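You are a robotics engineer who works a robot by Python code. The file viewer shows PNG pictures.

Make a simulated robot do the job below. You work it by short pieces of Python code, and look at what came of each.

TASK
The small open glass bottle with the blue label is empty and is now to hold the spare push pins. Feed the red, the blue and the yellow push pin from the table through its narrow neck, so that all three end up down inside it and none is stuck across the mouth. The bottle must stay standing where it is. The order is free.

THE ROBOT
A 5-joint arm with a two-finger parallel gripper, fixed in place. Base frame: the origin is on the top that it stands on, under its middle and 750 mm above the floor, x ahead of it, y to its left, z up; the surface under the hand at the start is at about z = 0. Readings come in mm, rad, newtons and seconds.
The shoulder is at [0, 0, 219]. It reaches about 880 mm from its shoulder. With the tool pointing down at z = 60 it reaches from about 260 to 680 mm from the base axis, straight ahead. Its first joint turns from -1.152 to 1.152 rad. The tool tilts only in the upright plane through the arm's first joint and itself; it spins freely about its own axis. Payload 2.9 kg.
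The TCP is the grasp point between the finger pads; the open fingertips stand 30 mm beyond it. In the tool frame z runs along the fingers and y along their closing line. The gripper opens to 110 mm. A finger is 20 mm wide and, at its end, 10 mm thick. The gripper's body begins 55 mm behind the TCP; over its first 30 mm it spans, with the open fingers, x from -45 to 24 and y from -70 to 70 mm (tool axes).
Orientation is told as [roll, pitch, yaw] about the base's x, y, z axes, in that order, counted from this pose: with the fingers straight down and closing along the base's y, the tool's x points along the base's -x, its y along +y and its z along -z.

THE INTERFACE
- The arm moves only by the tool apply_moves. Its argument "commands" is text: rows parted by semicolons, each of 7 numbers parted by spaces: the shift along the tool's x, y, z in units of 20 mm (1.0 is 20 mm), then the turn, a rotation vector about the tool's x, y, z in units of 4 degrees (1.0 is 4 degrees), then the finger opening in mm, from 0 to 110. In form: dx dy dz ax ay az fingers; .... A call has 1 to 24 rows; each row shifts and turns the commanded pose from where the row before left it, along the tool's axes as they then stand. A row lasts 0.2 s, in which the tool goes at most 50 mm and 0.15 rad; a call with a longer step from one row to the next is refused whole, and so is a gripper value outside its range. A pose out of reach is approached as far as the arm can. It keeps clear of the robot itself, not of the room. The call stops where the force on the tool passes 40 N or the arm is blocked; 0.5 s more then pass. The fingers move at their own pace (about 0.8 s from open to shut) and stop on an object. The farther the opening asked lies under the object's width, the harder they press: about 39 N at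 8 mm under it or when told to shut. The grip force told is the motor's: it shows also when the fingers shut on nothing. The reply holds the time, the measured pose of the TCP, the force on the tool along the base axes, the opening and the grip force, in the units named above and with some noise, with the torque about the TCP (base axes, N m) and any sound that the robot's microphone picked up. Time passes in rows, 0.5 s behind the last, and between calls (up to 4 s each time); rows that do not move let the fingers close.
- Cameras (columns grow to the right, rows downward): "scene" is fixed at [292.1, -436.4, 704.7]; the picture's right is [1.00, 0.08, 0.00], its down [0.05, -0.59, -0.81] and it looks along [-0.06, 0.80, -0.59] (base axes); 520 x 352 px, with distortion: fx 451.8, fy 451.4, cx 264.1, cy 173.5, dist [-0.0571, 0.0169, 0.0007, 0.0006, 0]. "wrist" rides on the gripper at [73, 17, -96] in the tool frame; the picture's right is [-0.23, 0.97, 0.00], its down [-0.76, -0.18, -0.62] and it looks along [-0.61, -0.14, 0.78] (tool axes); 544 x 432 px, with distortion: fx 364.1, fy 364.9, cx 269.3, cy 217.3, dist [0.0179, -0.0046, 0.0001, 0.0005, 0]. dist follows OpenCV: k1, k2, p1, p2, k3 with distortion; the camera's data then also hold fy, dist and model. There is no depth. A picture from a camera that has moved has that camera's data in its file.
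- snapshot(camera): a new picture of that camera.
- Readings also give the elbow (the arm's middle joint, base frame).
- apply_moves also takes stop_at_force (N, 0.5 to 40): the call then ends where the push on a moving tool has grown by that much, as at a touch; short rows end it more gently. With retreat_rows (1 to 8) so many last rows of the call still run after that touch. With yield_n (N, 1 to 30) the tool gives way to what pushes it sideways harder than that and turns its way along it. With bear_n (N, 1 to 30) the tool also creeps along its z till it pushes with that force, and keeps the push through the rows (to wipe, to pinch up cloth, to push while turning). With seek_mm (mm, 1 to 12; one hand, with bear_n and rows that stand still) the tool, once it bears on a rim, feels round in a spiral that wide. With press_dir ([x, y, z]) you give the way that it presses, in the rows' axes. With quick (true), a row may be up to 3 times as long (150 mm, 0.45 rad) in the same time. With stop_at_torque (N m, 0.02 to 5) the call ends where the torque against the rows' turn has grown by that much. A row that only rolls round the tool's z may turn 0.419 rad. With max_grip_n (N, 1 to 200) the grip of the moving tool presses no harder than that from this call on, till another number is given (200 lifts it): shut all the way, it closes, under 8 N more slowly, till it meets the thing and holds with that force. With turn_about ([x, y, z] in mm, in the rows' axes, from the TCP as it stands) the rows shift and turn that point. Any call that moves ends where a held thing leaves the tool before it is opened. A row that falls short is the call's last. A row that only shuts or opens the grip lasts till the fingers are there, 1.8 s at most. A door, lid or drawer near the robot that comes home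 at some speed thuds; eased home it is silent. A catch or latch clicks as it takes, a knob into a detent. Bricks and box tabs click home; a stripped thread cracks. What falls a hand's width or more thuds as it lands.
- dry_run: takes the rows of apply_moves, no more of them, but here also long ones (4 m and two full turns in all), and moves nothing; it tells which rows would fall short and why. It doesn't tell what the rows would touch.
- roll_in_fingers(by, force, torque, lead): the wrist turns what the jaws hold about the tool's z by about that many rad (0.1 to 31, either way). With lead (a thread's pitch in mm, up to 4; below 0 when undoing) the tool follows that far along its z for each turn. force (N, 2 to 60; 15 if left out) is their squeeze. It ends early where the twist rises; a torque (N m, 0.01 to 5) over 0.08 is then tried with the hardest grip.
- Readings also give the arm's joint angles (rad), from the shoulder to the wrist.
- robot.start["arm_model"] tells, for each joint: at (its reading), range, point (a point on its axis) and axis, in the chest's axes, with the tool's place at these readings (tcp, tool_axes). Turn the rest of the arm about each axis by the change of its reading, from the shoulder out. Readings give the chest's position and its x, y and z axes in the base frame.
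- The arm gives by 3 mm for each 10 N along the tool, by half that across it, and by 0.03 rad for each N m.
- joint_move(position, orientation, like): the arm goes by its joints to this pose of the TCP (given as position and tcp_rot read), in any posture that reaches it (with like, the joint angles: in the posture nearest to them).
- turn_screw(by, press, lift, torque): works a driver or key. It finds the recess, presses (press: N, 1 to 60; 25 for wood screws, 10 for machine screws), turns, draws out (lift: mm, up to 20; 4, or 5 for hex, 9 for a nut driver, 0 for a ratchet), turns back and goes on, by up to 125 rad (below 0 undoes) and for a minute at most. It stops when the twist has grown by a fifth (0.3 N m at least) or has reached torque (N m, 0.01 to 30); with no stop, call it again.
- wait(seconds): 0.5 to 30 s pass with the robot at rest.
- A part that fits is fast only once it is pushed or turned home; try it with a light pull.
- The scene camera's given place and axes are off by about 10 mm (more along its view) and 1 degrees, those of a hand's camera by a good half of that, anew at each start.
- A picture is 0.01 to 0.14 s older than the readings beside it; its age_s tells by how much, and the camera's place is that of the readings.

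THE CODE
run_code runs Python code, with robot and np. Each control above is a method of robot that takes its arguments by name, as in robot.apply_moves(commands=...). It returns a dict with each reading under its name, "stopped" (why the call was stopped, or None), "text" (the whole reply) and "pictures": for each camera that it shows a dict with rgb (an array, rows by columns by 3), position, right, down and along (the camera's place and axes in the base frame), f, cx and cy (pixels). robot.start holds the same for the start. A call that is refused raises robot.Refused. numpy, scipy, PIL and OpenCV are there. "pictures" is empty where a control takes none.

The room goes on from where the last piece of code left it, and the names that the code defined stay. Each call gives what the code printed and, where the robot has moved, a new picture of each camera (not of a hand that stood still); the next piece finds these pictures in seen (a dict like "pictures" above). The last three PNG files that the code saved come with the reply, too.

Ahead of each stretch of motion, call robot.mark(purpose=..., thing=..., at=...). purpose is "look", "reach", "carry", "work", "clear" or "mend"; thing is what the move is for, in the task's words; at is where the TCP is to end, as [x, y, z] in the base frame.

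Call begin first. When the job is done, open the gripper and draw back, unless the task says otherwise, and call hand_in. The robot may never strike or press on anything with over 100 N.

Request:
begin()

```text
The code runs in /workdir/runs/start0.
clock: 0.0
position: [449.1, 95.0, 386.5]
tcp_rot: [-0.002, 0.001, 0.001]
force: [-0.1, 0.5, 0.0]
ft_torque: [-0.01, 0.01, 0.02]
grip_width: 110.1
grasp_force: 0.0
joint angles: [-0.208, 0.276, 0.0, 1.237, 0.0, 1.628, 0.208]
elbow: [122.1, 23.0, 537.8]
chest position: [-0.8, 0.6, 219.1]
chest axes: [[1.0, 0.0002, 0.0], [-0.0002, 1.0, 0.0], [0.0, 0.0, 1.0]]
at 0 s; pictures: scene, wrist
```

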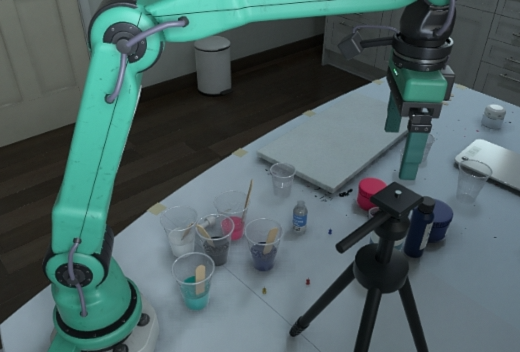

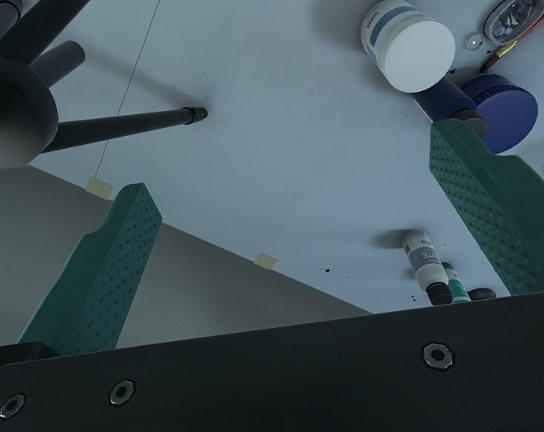

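```python
import cv2, json
from PIL import Image
s=robot.start
print(s.keys())
print(s['arm_model'])
for k,p in s['pictures'].items():
    print(k,{a:(b if a!='rgb' else b.shape) for a,b in p.items()})
def up(p,box,sc,name):
    im=Image.fromarray(p['rgb'] if isinstance(p,dict) else p).crop(box)
    im=im.resize((int(im.width*sc),int(im.height*sc)),Image.BICUBIC); im.save(name)
up(s['pictures']['scene'],(0,0,520,352),3,'a.png')
up(s['pictures']['scene'],(230,160,400,330),7,'b.png')
up(s['pictures']['wrist'],(0,0,544,432),2,'c.png')
```

```text
dict_keys(['stopped', 'text', 'clock', 'position', 'tcp_rot', 'force', 'ft_torque', 'grip_width', 'grasp_force', 'joint angles', 'elbow', 'chest position', 'chest axes', 'pictures', 'arm_model'])
{'at': [-0.20804, 0.27611, 0.0, 1.23674, 0.0, 1.62874, 0.20769], 'range': [[-1.11701, 1.11701], [-1.46608, 2.05949], [0.0, 0.0], [0.03491, 2.56563], [0.0, 0.0], [-1.8675, 2.16421], [-3.00197, 3.00197]], 'point': [[0.0, 0.0, -119.0], [0.0, 0.0, 0.0], [27.2, 5.7, 98.1], [118.1, 24.9, 319.2], [222.7, 47.0, 354.5], [448.6, 94.7, 367.9], [448.6, 94.7, 301.9]], 'axis': [[0.0, 0.0, -1.0], [-0.2065, 0.9784, 0.0], [0.0, 0.0, 0.0], [-0.2065, 0.9784, 0.0], [0.0, 0.0, 0.0], [-0.2065, 0.9784, 0.0], [0.0001, 0.0, -1.0]], 'slides': [False, False, False, False, False, False, False], 'tcp': [448.6, 94.7, 166.9], 'tool_axes': [[-1.0, -0.0003, -0.0001], [-0.0003, 1.0, 0.0], [0.0001, 0.0, -1.0]]}
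scene {'position': array([ 292.1, -436.4,  704.7]), 'right': array([0.9969, 0.0781, 0.    ]), 'down': array([ 0.0464, -0.5914, -0.8051]), 'along': array([-0.0629,  0.8026, -0.5932]), 'f': 451.8, 'cx': 264.1, 'cy': 173.5, 'fy': 451.4, 'dist': array([-0.0571,  0.0169,  0.0007,  0.0006,  0.    ]), 'model': 'radial', 'age_s': 0.094, 'rgb': (352, 520, 3)}
wrist {'position': array([376.7, 110.9, 481.9]), 'right': array([2.275e-01, 9.737e-01, 2.000e-04]), 'down': array([ 0.7614, -0.178 ,  0.6234]), 'along': array([ 0.607 , -0.1416, -0.7819]), 'f': 364.1, 'cx': 269.3, 'cy': 217.3, 'fy': 364.9, 'dist': array([ 0.0179, -0.0046,  0.0001,  0.0005,  0.    ]), 'model': 'radial', 'age_s': 0.03, 'rgb': (432, 544, 3)}
at 0 s; pictures: a.png, b.png, c.png
```

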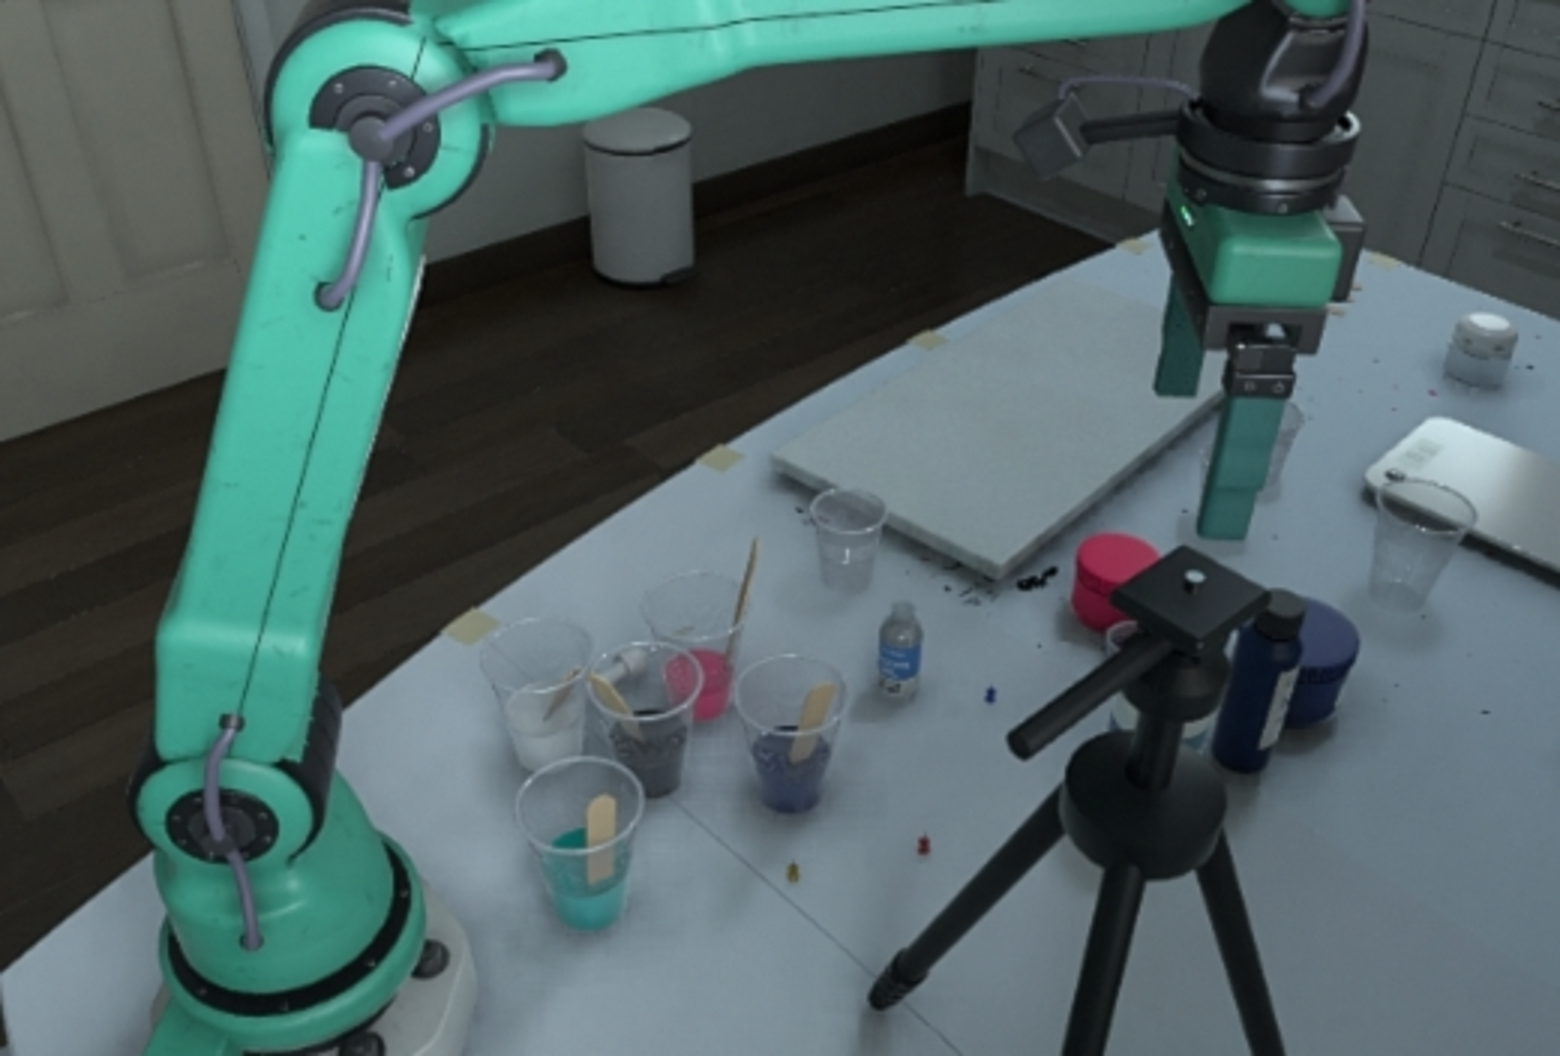

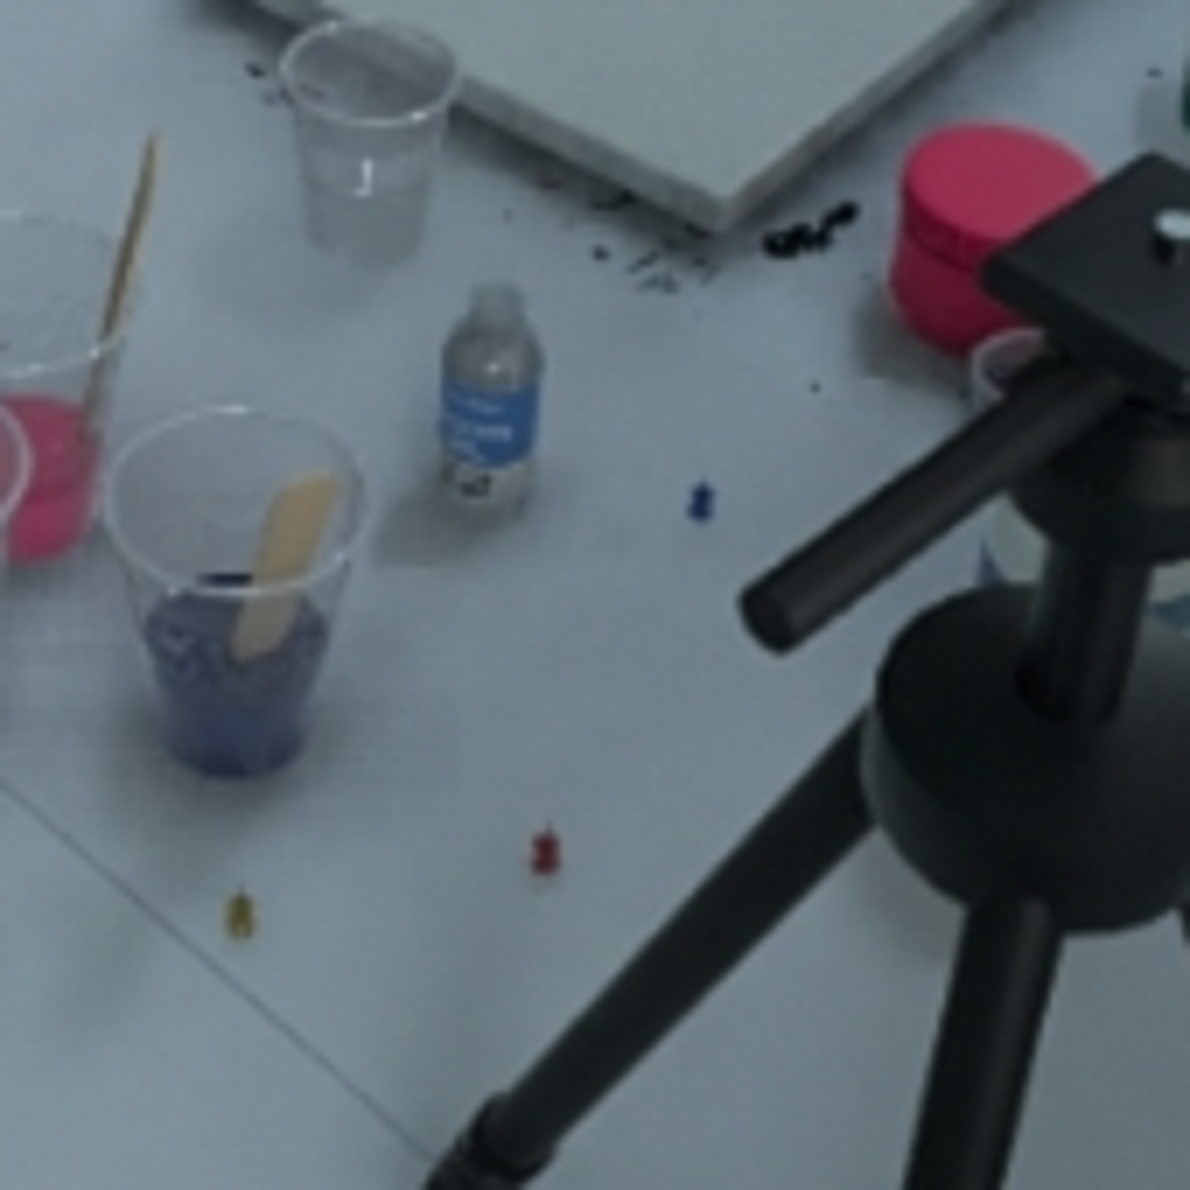

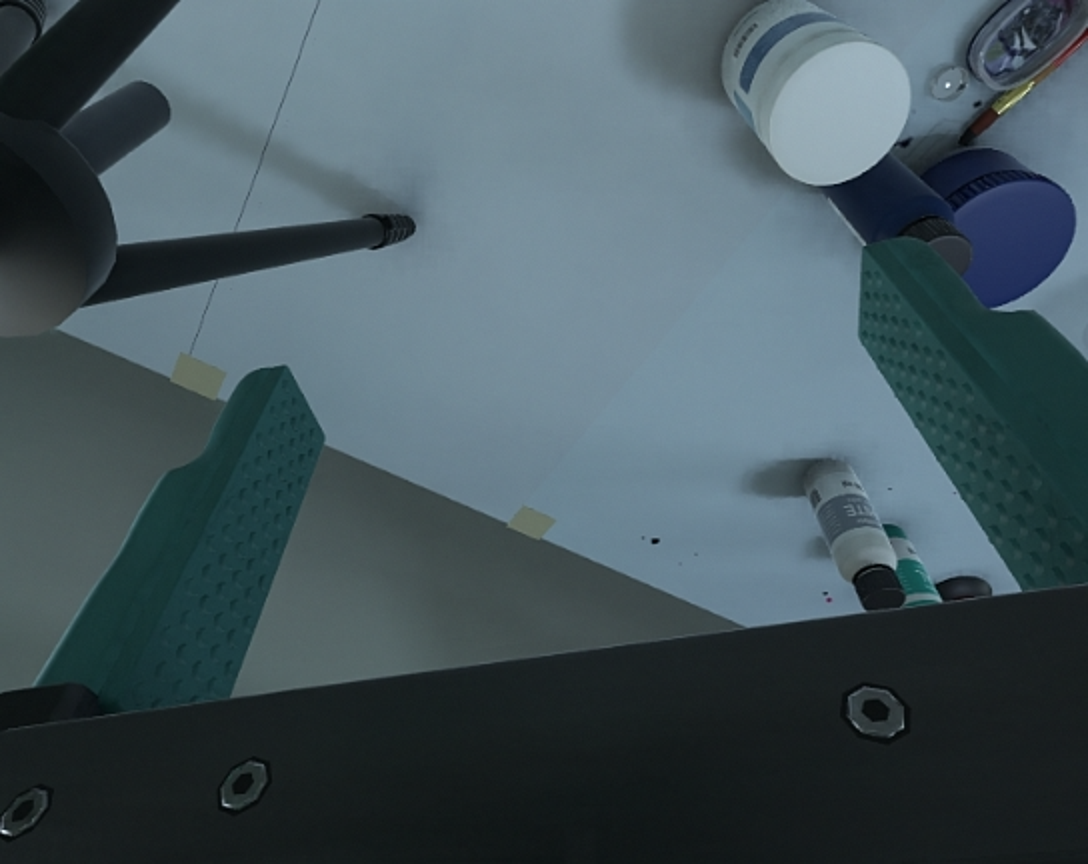

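```python
def Kd(p): return np.array([[p['f'],0,p['cx']],[0,p.get('fy',p['f']),p['cy']],[0,0,1.]]), np.array(p['dist'],float)
def Rc(p): return np.array([p['right'],p['down'],p['along']],float)
def ray(p,u,v):
    K,d=Kd(p); x=cv2.undistortPoints(np.array([[[u,v]]],float),K,d)[0,0]
    r=Rc(p).T@np.array([x[0],x[1],1]); return np.array(p['position'],float), r/np.linalg.norm(r)
def atz(p,u,v,z=0):
    o,r=ray(p,u,v); return o+r*(z-o[2])/r[2]
def proj(p,P):
    K,d=Kd(p); P=np.atleast_2d(np.array(P,float)); X=(P-p['position'])@Rc(p).T
    return cv2.projectPoints(X,np.zeros(3),np.zeros(3),K,d)[0][:,0,:].squeeze()
def tri(obs):
    A=np.zeros((3,3));b=np.zeros(3);rs=[]
    for p,u,v in obs:
        o,r=ray(p,u,v);M=np.eye(3)-np.outer(r,r);A+=M;b+=M@o;rs.append((o,M))
    X=np.linalg.solve(A,b); return X,[round(float(np.linalg.norm(M@(X-o))),2) for o,M in rs]
def avg(cam,n=6):
    ps=[robot.snapshot(camera=cam)['pictures'][cam] for i in range(n)]
    p=dict(ps[-1]); p['rgb']=np.clip(np.mean([q['rgb'].astype(float) for q in ps],0)+.5,0,255).astype(np.uint8)
    for k in ['position','right','down','along']: p[k]=np.mean([q[k] for q in ps],0)
    return p
np.set_printoptions(precision=2,suppress=True)
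S0=avg('scene',8); W0=avg('wrist',4)
for n,(u,v) in dict(blue=(329.7,232.5),red=(307.4,283.3),yel=(263.9,292.3),bottle=(298.8,229.5),cup=(263,264),teal=(196,302),foot=(292,335),blueb=(414,250)).items():
    print(n,atz(S0,u,v))
print('foot W',atz(W0,205,113),'white jar',atz(W0,385,28))
up(S0,(250,185,350,305),10,'a.png')
up(S0,(270,160,470,352),6,'b.png')
```

```text
blue [381.03 306.57   0.  ]
red [331.59 157.76   0.  ]
yel [247.38 128.9    0.  ]
bottle [311.91 311.01   0.  ]
cup [239.79 201.75   0.  ]
teal [120.3   95.37  -0.  ]
foot [304.63  37.97   0.  ]
blueb [560.31 265.67   0.  ]
foot W [552.23 -20.9    0.  ] white jar [501.71 223.39   0.  ]
at 0 s; pictures: a.png, b.png
```

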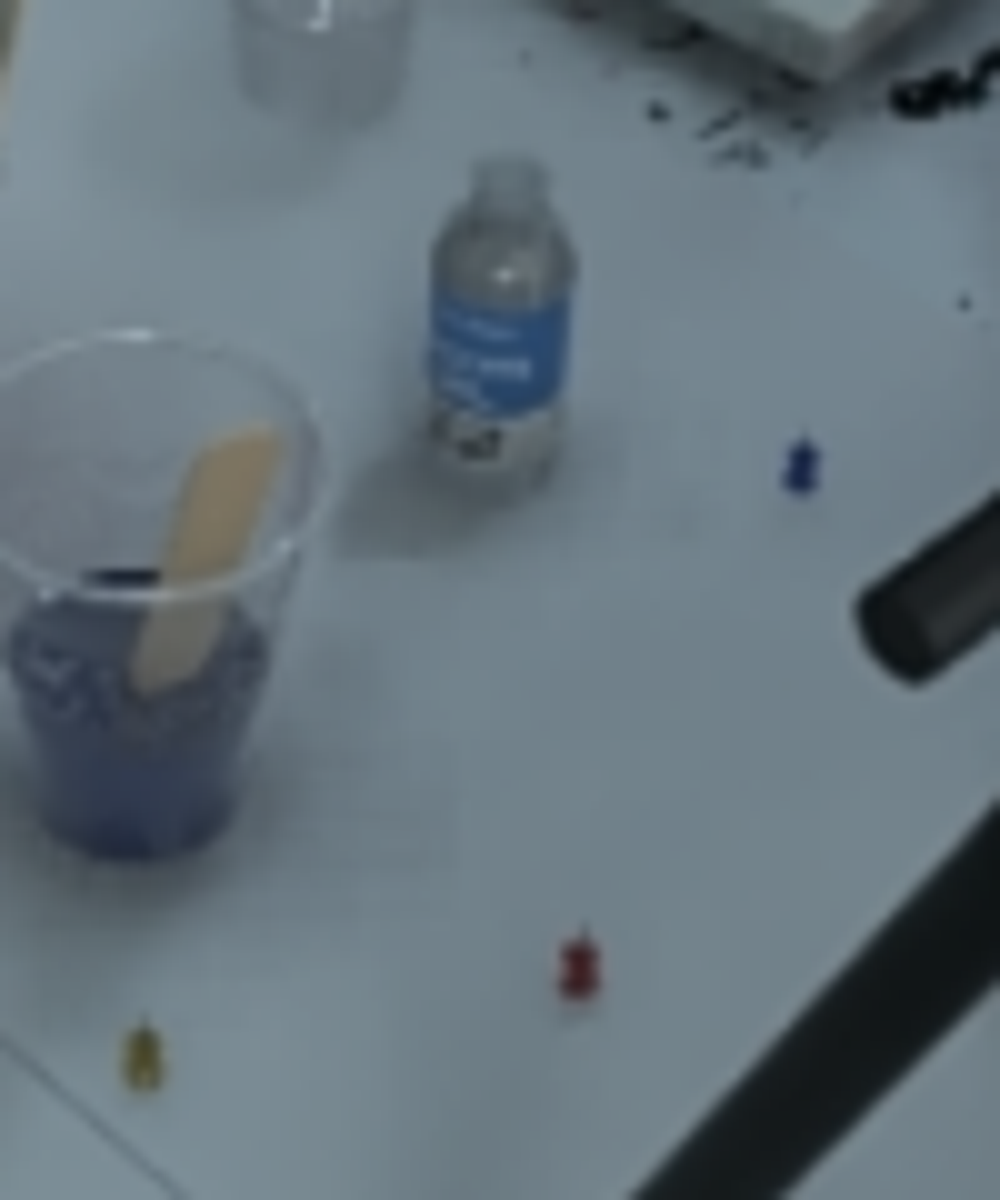

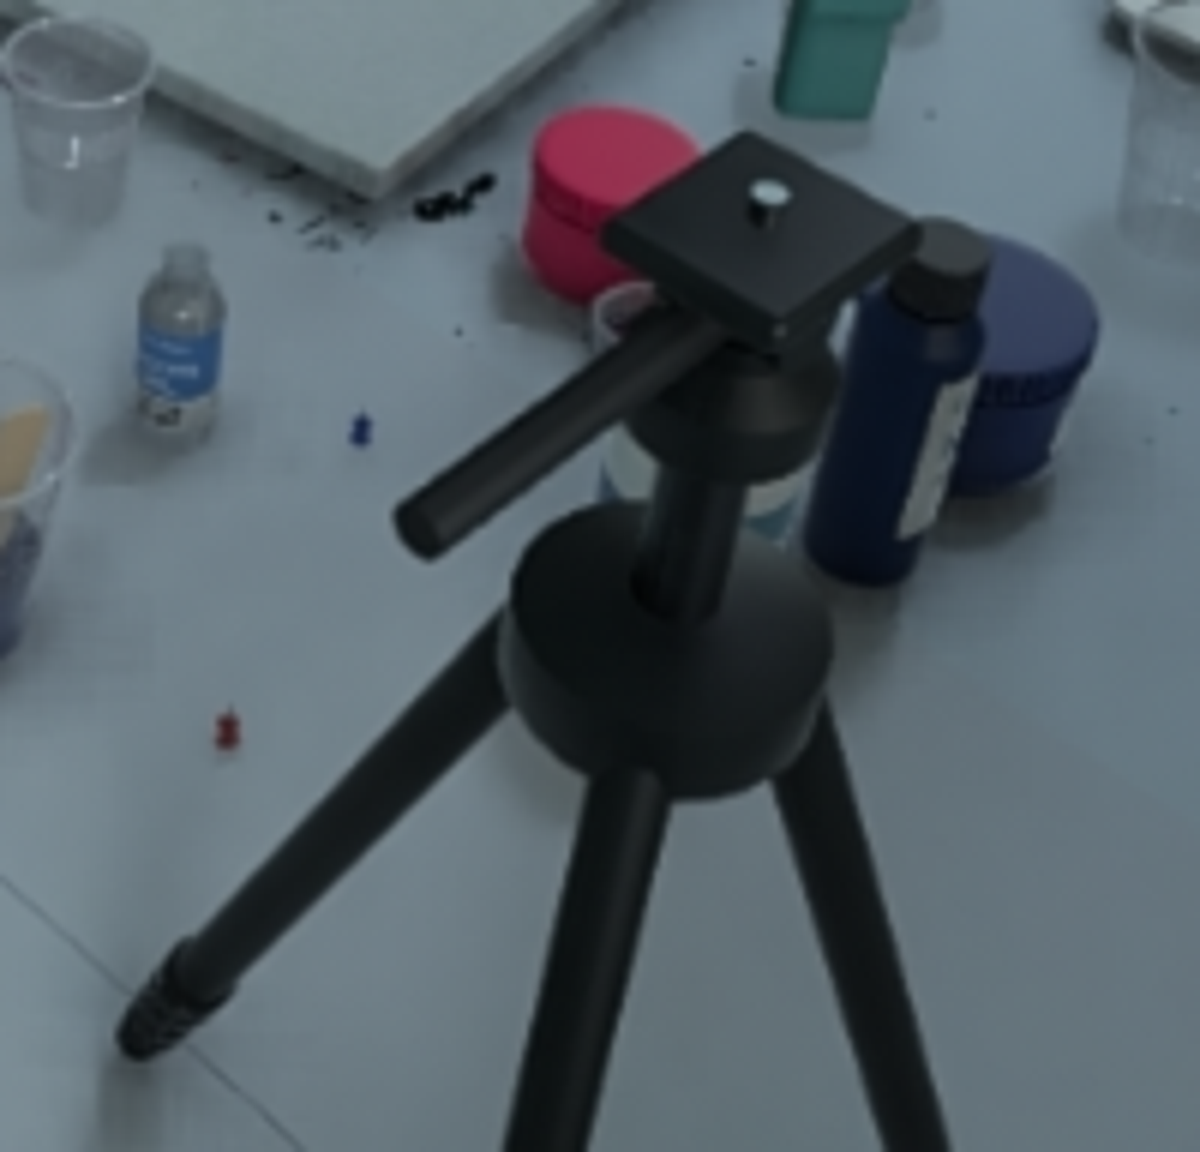

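```python
def height(p,xy,u,v):
    o,r=ray(p,u,v); t=np.dot(np.array(xy)-o[:2],r[:2])/np.dot(r[:2],r[:2]); return o+t*r
print('bottle top',height(S0,(312,311),300.6,202))
print('cup rim',height(S0,(240,202),263.3,231), )
print('teal rim',height(S0,(120,95),193,268), )
print('tripod top',height(S0,(412,-63),397,196),'hub',height(S0,(412,-63),382,258))
for z in (280,300,320,340): print('handle end',atz(S0,340,247,z), atz(S0,385,216,z))
for z in (85,95,105): print('rim',[atz(S0,u,v,z) for u,v in [(245,231),(282,231),(263,218),(263,244)]], 'stick',atz(S0,275,228,z))
rs=[robot.snapshot(camera='wrist') for i in range(5)]
for r in rs: print({k:v for k,v in r.items() if k not in('pictures','text')}, r['pictures']['wrist']['position'], r['pictures']['wrist']['along'].round(4).tolist())
```

```text
bottle top [312.05 311.    80.82]
cup rim [240.5  202.04  93.7 ]
teal rim [123.65  96.15  95.12]
tripod top [402.64 -60.25 405.39] hub [401.7  -60.   310.96]
handle end [358.07 -14.86 280.  ] [424.91  50.77 280.  ]
handle end [354.97 -34.71 300.  ] [418.66  27.83 300.  ]
handle end [351.86 -54.56 320.  ] [412.4    4.88 320.  ]
handle end [348.75 -74.41 340.  ] [406.15 -18.06 340.  ]
rim [array([203.77, 208.29,  85.  ]), array([276.54, 214.01,  85.  ]), array([236.12, 249.17,  85.  ]), array([242.04, 175.43,  85.  ])] stick [262.27 221.52  85.  ]
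rim [array([205.2 , 197.89,  95.  ]), array([276.79, 203.52,  95.  ]), array([237.02, 238.11,  95.  ]), array([242.85, 165.56,  95.  ])] stick [262.75 210.9   95.  ]
rim [array([206.62, 187.49, 105.  ]), array([277.04, 193.02, 105.  ]), array([237.93, 227.04, 105.  ]), array([243.65, 155.69, 105.  ])] stick [263.23 200.28 105.  ]
{'stopped': None, 'taken': ''} [376.7 110.9 481.9] [0.607, -0.1416, -0.7819]
{'stopped': None, 'taken': ''} [376.7 110.9 481.9] [0.607, -0.1416, -0.7819]
{'stopped': None, 'taken': ''} [376.7 110.9 481.9] [0.607, -0.1416, -0.7819]
{'stopped': None, 'taken': ''} [376.7 110.9 481.9] [0.607, -0.1416, -0.7819]
{'stopped': None, 'taken': ''} [376.7 110.9 481.9] [0.607, -0.1416, -0.7819]
at 0 s; pictures: none, as the robot has not moved
```

```python
from scipy.spatial.transform import Rotation as Rot
from scipy.interpolate import CubicSpline, PchipInterpolator
R0=np.diag([-1.,1,-1])
def Ry(yaw): return Rot.from_euler('z',yaw,degrees=True).as_matrix()@R0
def Rm(r): return Rot.from_euler('xyz',r['tcp_rot']).as_matrix()@R0
cmd=dict(P=np.array([448.8,94.7,386.0]),yaw=0.,g=110.)
LOG=[]
def rows_for(pts):
    P=cmd['P'].copy();R=Ry(cmd['yaw']);out=[]
    for Q,y,g in pts:
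        R2=Ry(y);d=R.T@(np.array(Q)-P)/20;a=np.degrees(Rot.from_matrix(R.T@R2).as_rotvec())/4
        out.append(' '.join('%.4f'%x for x in [*d,*a])+' %.1f'%g);P=np.array(Q,float);R=R2
    return '; '.join(out)
def bez(ctrl,n,yaw=None,g=None,gspan=(0,1),yspan=(0,1)):
    from math import comb
    C=np.array([cmd['P']]+[np.array(c,float) for c in ctrl]);m=len(C)-1
    t=np.linspace(0,1,400);B=sum(comb(m,i)*(t**i*(1-t)**(m-i))[:,None]*C[i] for i in range(m+1))
    L=np.r_[0,np.cumsum(np.linalg.norm(np.diff(B,axis=0),axis=1))];L=L/max(L[-1],1e-9)
    yaw=cmd['yaw'] if yaw is None else yaw; g=cmd['g'] if g is None else g
    pts=[]
    for k in range(1,n+1):
        s=k/n;s=.5-.5*np.cos(np.pi*s)
        f=lambda sp: float(np.clip((s-sp[0])/(sp[1]-sp[0]),0,1))
        pts.append((np.array([np.interp(s,L,B[:,i]) for i in range(3)]),cmd['yaw']+(yaw-cmd['yaw'])*f(yspan),cmd['g']+(g-cmd['g'])*f(gspan)))
    return pts
def go(pts,**kw):
    r=robot.apply_moves(commands=rows_for(pts),**kw)
    cmd['P'],cmd['yaw'],cmd['g']=np.array(pts[-1][0],float),pts[-1][1],pts[-1][2]
    LOG.append((dict(cmd),r)); print(r['text']); print('cmd',cmd,'stopped',r['stopped'])
    return r
pts=bez([[400,270,330],[381,307,170]],12,yaw=-50,g=36)
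print(robot.dry_run(commands=rows_for(pts))['text'])
robot.mark(purpose='reach',thing='blue push pin',at=[381,307,170])
r=go(pts)
W1=avg('wrist');S1=avg('scene')
up(W1,(0,0,544,432),2.5,'a.png')
print({k:v for k,v in W1.items() if k!='rgb'})
```

```text
every row is in reach
clock: 2.9
position: [382.2, 306.2, 169.4]
tcp_rot: [-0.005, 0.0, -0.87]
force: [0.1, -0.2, 0.4]
ft_torque: [0.03, 0.03, -0.02]
grip_width: 37.0
grasp_force: 0.1
joint angles: [-0.677, 0.466, 0.0, 1.611, 0.0, 1.07, 1.546]
elbow: [137.7, 111.5, 508.2]
joints allow a turn about the tool's z of: [1.396, -4.538]
chest position: [-0.8, 0.6, 219.1]
chest axes: [[1.0, 0.0, 0.0], [0.0, 1.0, 0.0], [0.0, 0.0, 1.0]]
cmd {'P': array([381., 307., 170.]), 'yaw': -50.0, 'g': 36.0} stopped None
{'position': array([348.1, 371.8, 265.5]), 'right': array([ 0.89,  0.45, -0.  ]), 'down': array([ 0.36, -0.69,  0.62]), 'along': array([ 0.28, -0.56, -0.78]), 'f': 364.1, 'cx': 269.3, 'cy': 217.3, 'fy': 364.9, 'dist': array([ 0.02, -0.  ,  0.  ,  0.  ,  0.  ]), 'model': 'radial', 'age_s': 0.024}
at 3 s; pictures: scene, wrist, a.png
```

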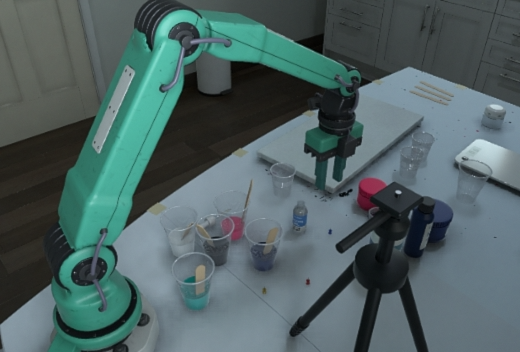

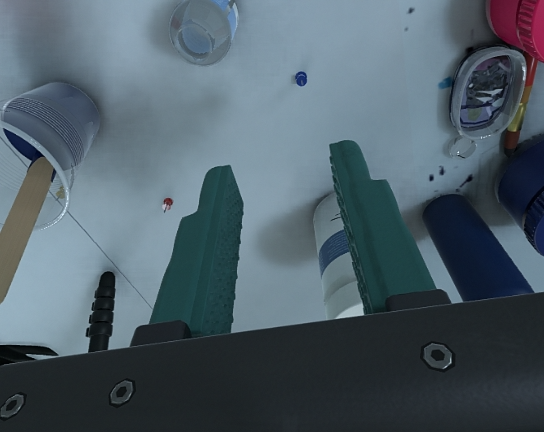

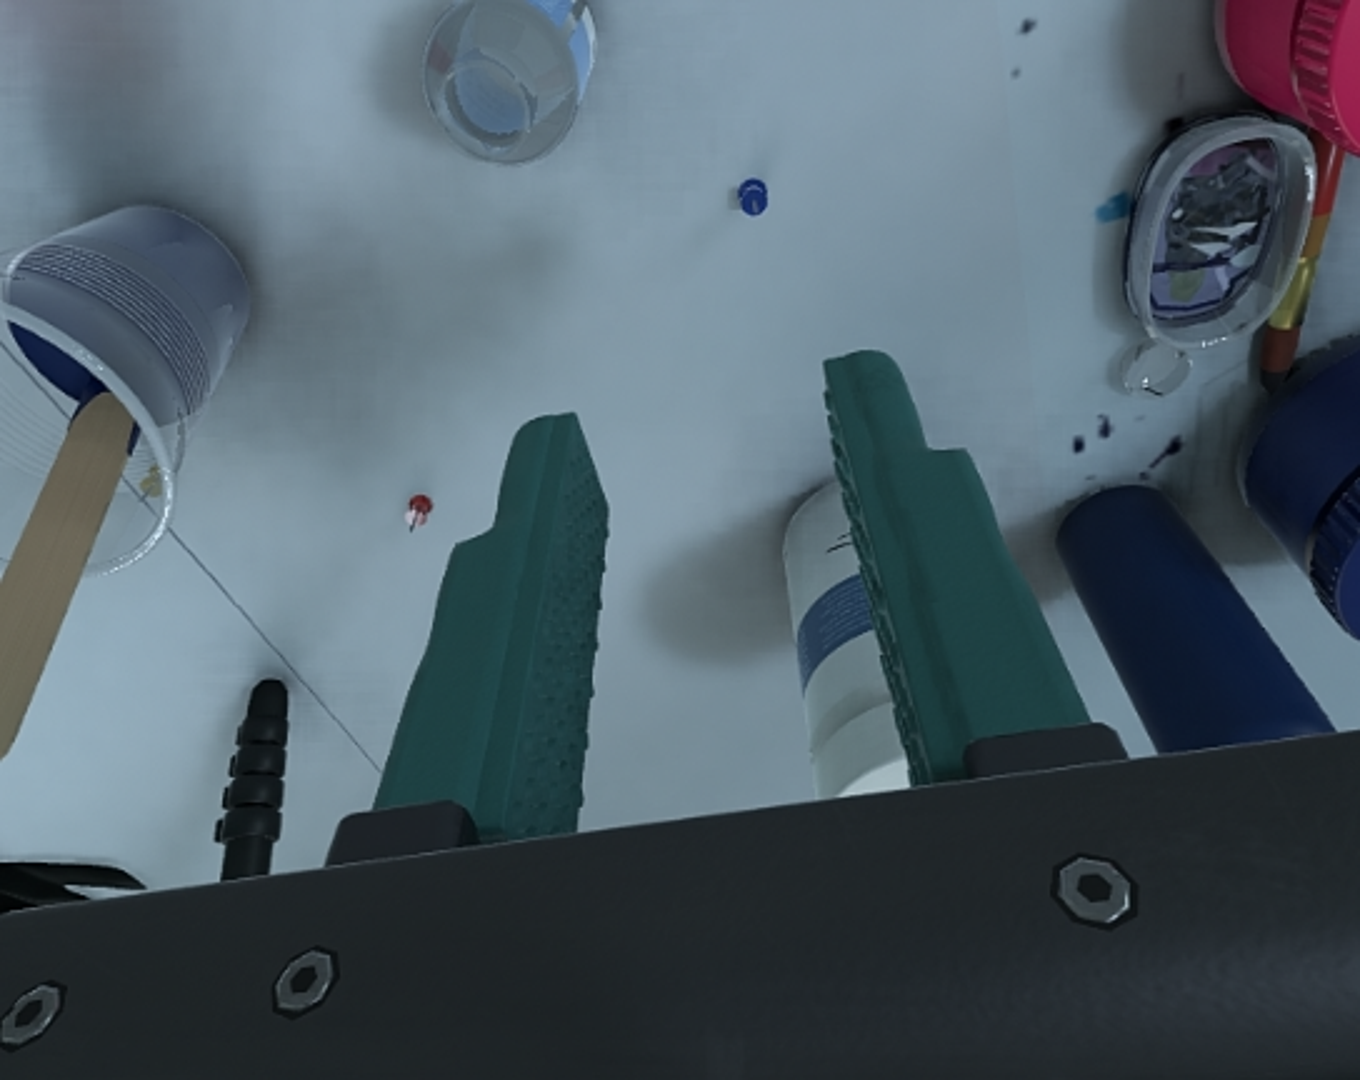

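```python
def zoom(p,c,h,sc,pts=None,gain=True):
    x0,y0=int(c[0]-h),int(c[1]-h)
    im=Image.fromarray(p['rgb']).crop((x0,y0,x0+2*h,y0+2*h)).resize((2*h*sc,2*h*sc),Image.BICUBIC)
    a=np.array(im).astype(float)
    if gain:
        lo,hi=np.percentile(a[a.sum(2)>0],[.1,99.9]);a=(a-lo)/(hi-lo)*255
    a=np.ascontiguousarray(np.clip(a,0,255).astype(np.uint8))
    T=lambda u,v:(int((u-x0+.5)*sc),int((v-y0+.5)*sc))
    st=5 if h<=20 else 10
    for u in range((x0//st+1)*st,x0+2*h,st):
        q=T(u,0)[0];cv2.line(a,(q,0),(q,8),(255,255,0),1);cv2.putText(a,str(u),(q-12,20),0,.4,(255,60,0),1)
    for v in range((y0//st+1)*st,y0+2*h,st):
        q=T(0,v)[1];cv2.line(a,(0,q),(8,q),(255,255,0),1);cv2.putText(a,str(v),(10,q+4),0,.4,(255,60,0),1)
    if pts is not None:
        for u,v in np.atleast_2d(pts): cv2.circle(a,T(u,v),2,(255,0,0),-1)
    return a
def save(l,name): Image.fromarray(np.hstack(l)).save(name)
def toolpose(r): return np.array(r['position']),Rm(r)
P,R=toolpose(r)
tips=[P+R@np.array([x,y,30]) for x in(10,-10) for y in(18.5,-18.5)]
print(proj(W1,tips))
save([zoom(W1,(203,32),42,12)],'a.png')
save([zoom(W1,(301,79),15,18),zoom(W1,(167,205),15,18),zoom(W1,(60,193),15,18)],'b.png')
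save([zoom(W1,(226,185),35,10,proj(W1,tips)),zoom(W1,(345,165),35,10,proj(W1,tips))],'c.png')
print('blue',atz(W1,301,76.5),'red',atz(W1,168,202),'yel',atz(W1,62,191),'mouth',atz(W1,196,39,81))
```

```text
[[314.22 131.87]
 [219.59 152.14]
 [321.71 176.46]
 [234.35 193.57]]
blue [405.24 306.65   0.  ] red [353.86 156.24   0.  ] yel [267.34 125.22   0.  ] mouth [335.77 318.96  81.  ]
at 3 s; pictures: a.png, b.png, c.png
```

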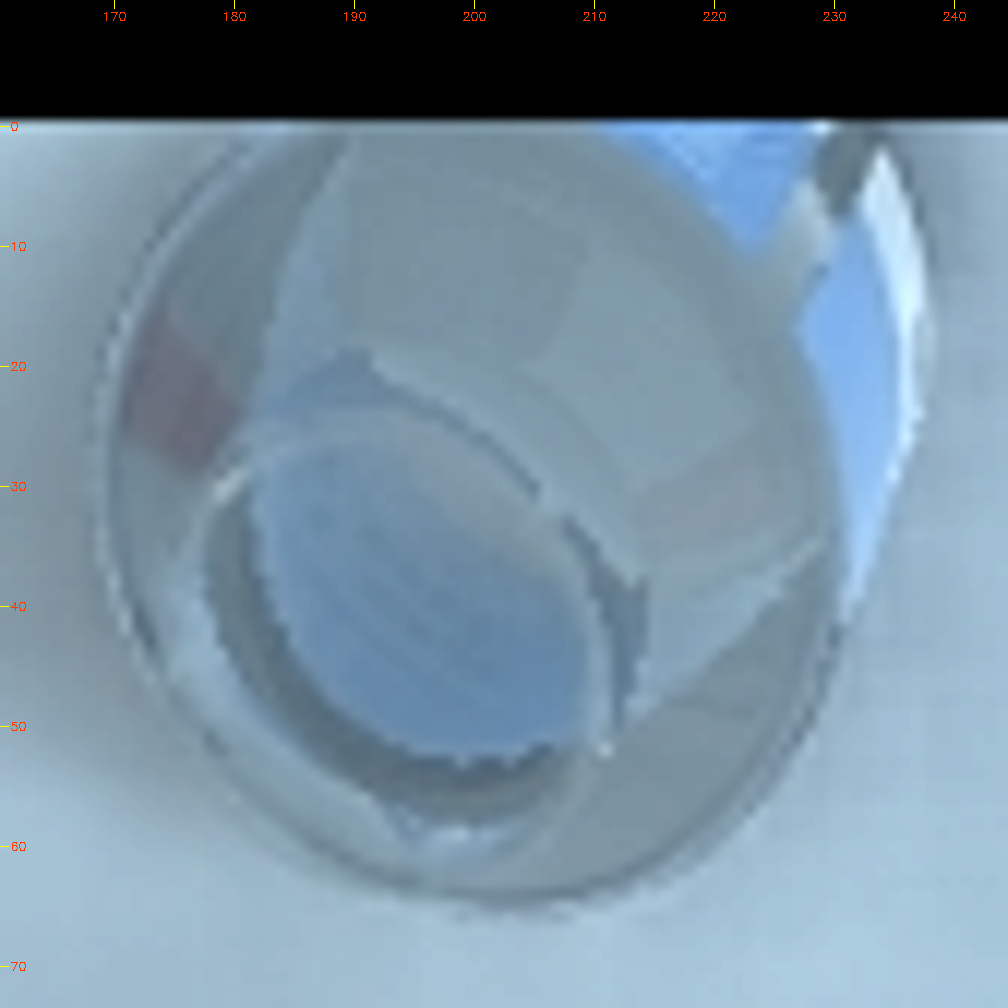

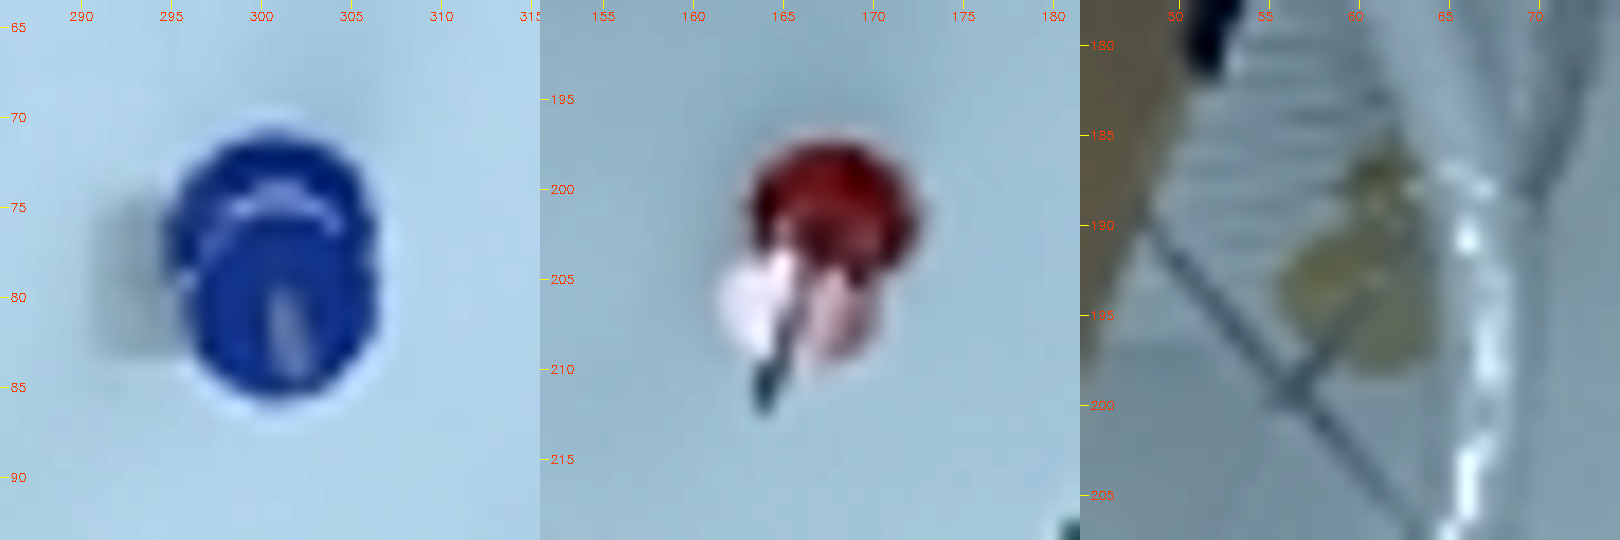

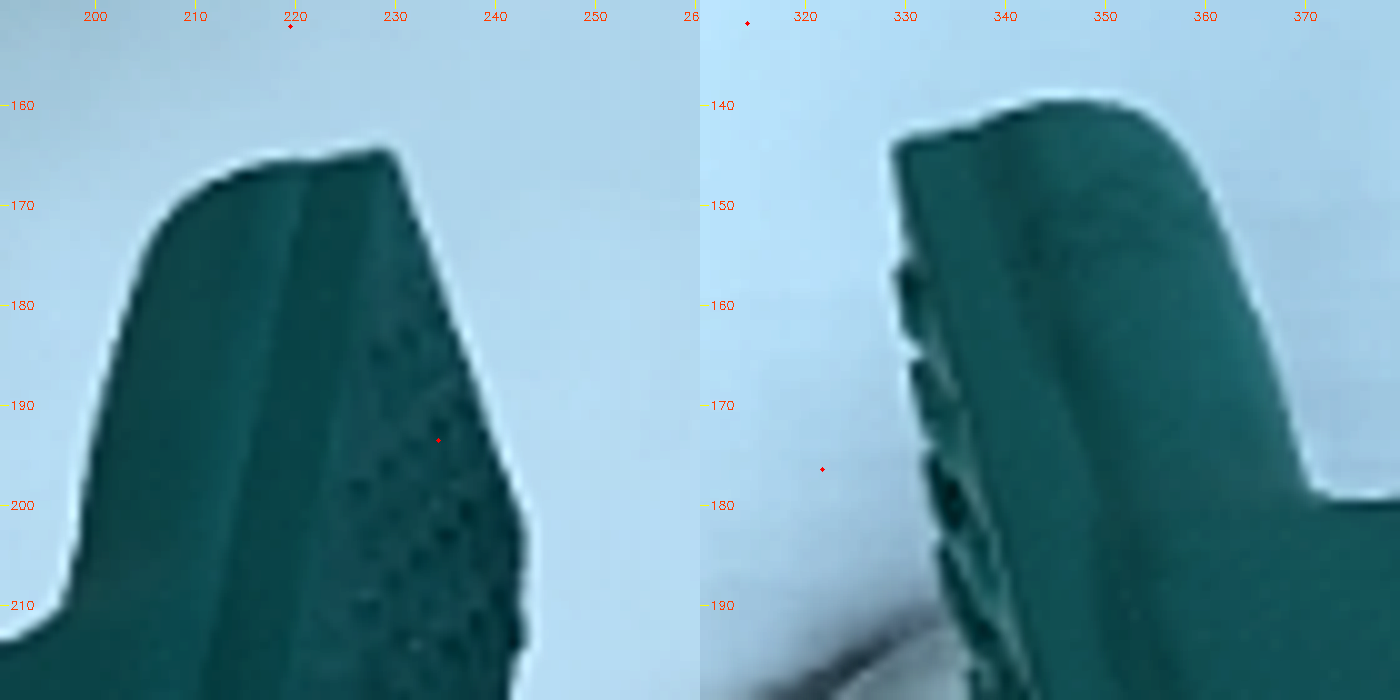

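```python
save([zoom(W0,(148,200),35,10),zoom(W0,(440,145),35,10)],'a.png')
save([zoom(S0,(403,150),40,10),zoom(S1,(329,172),25,16)],'b.png')
save([zoom(W1,(430,100),100,4),zoom(S1,(375,205),50,8)],'c.png')
```

```text
at 3 s; pictures: a.png, b.png, c.png
```

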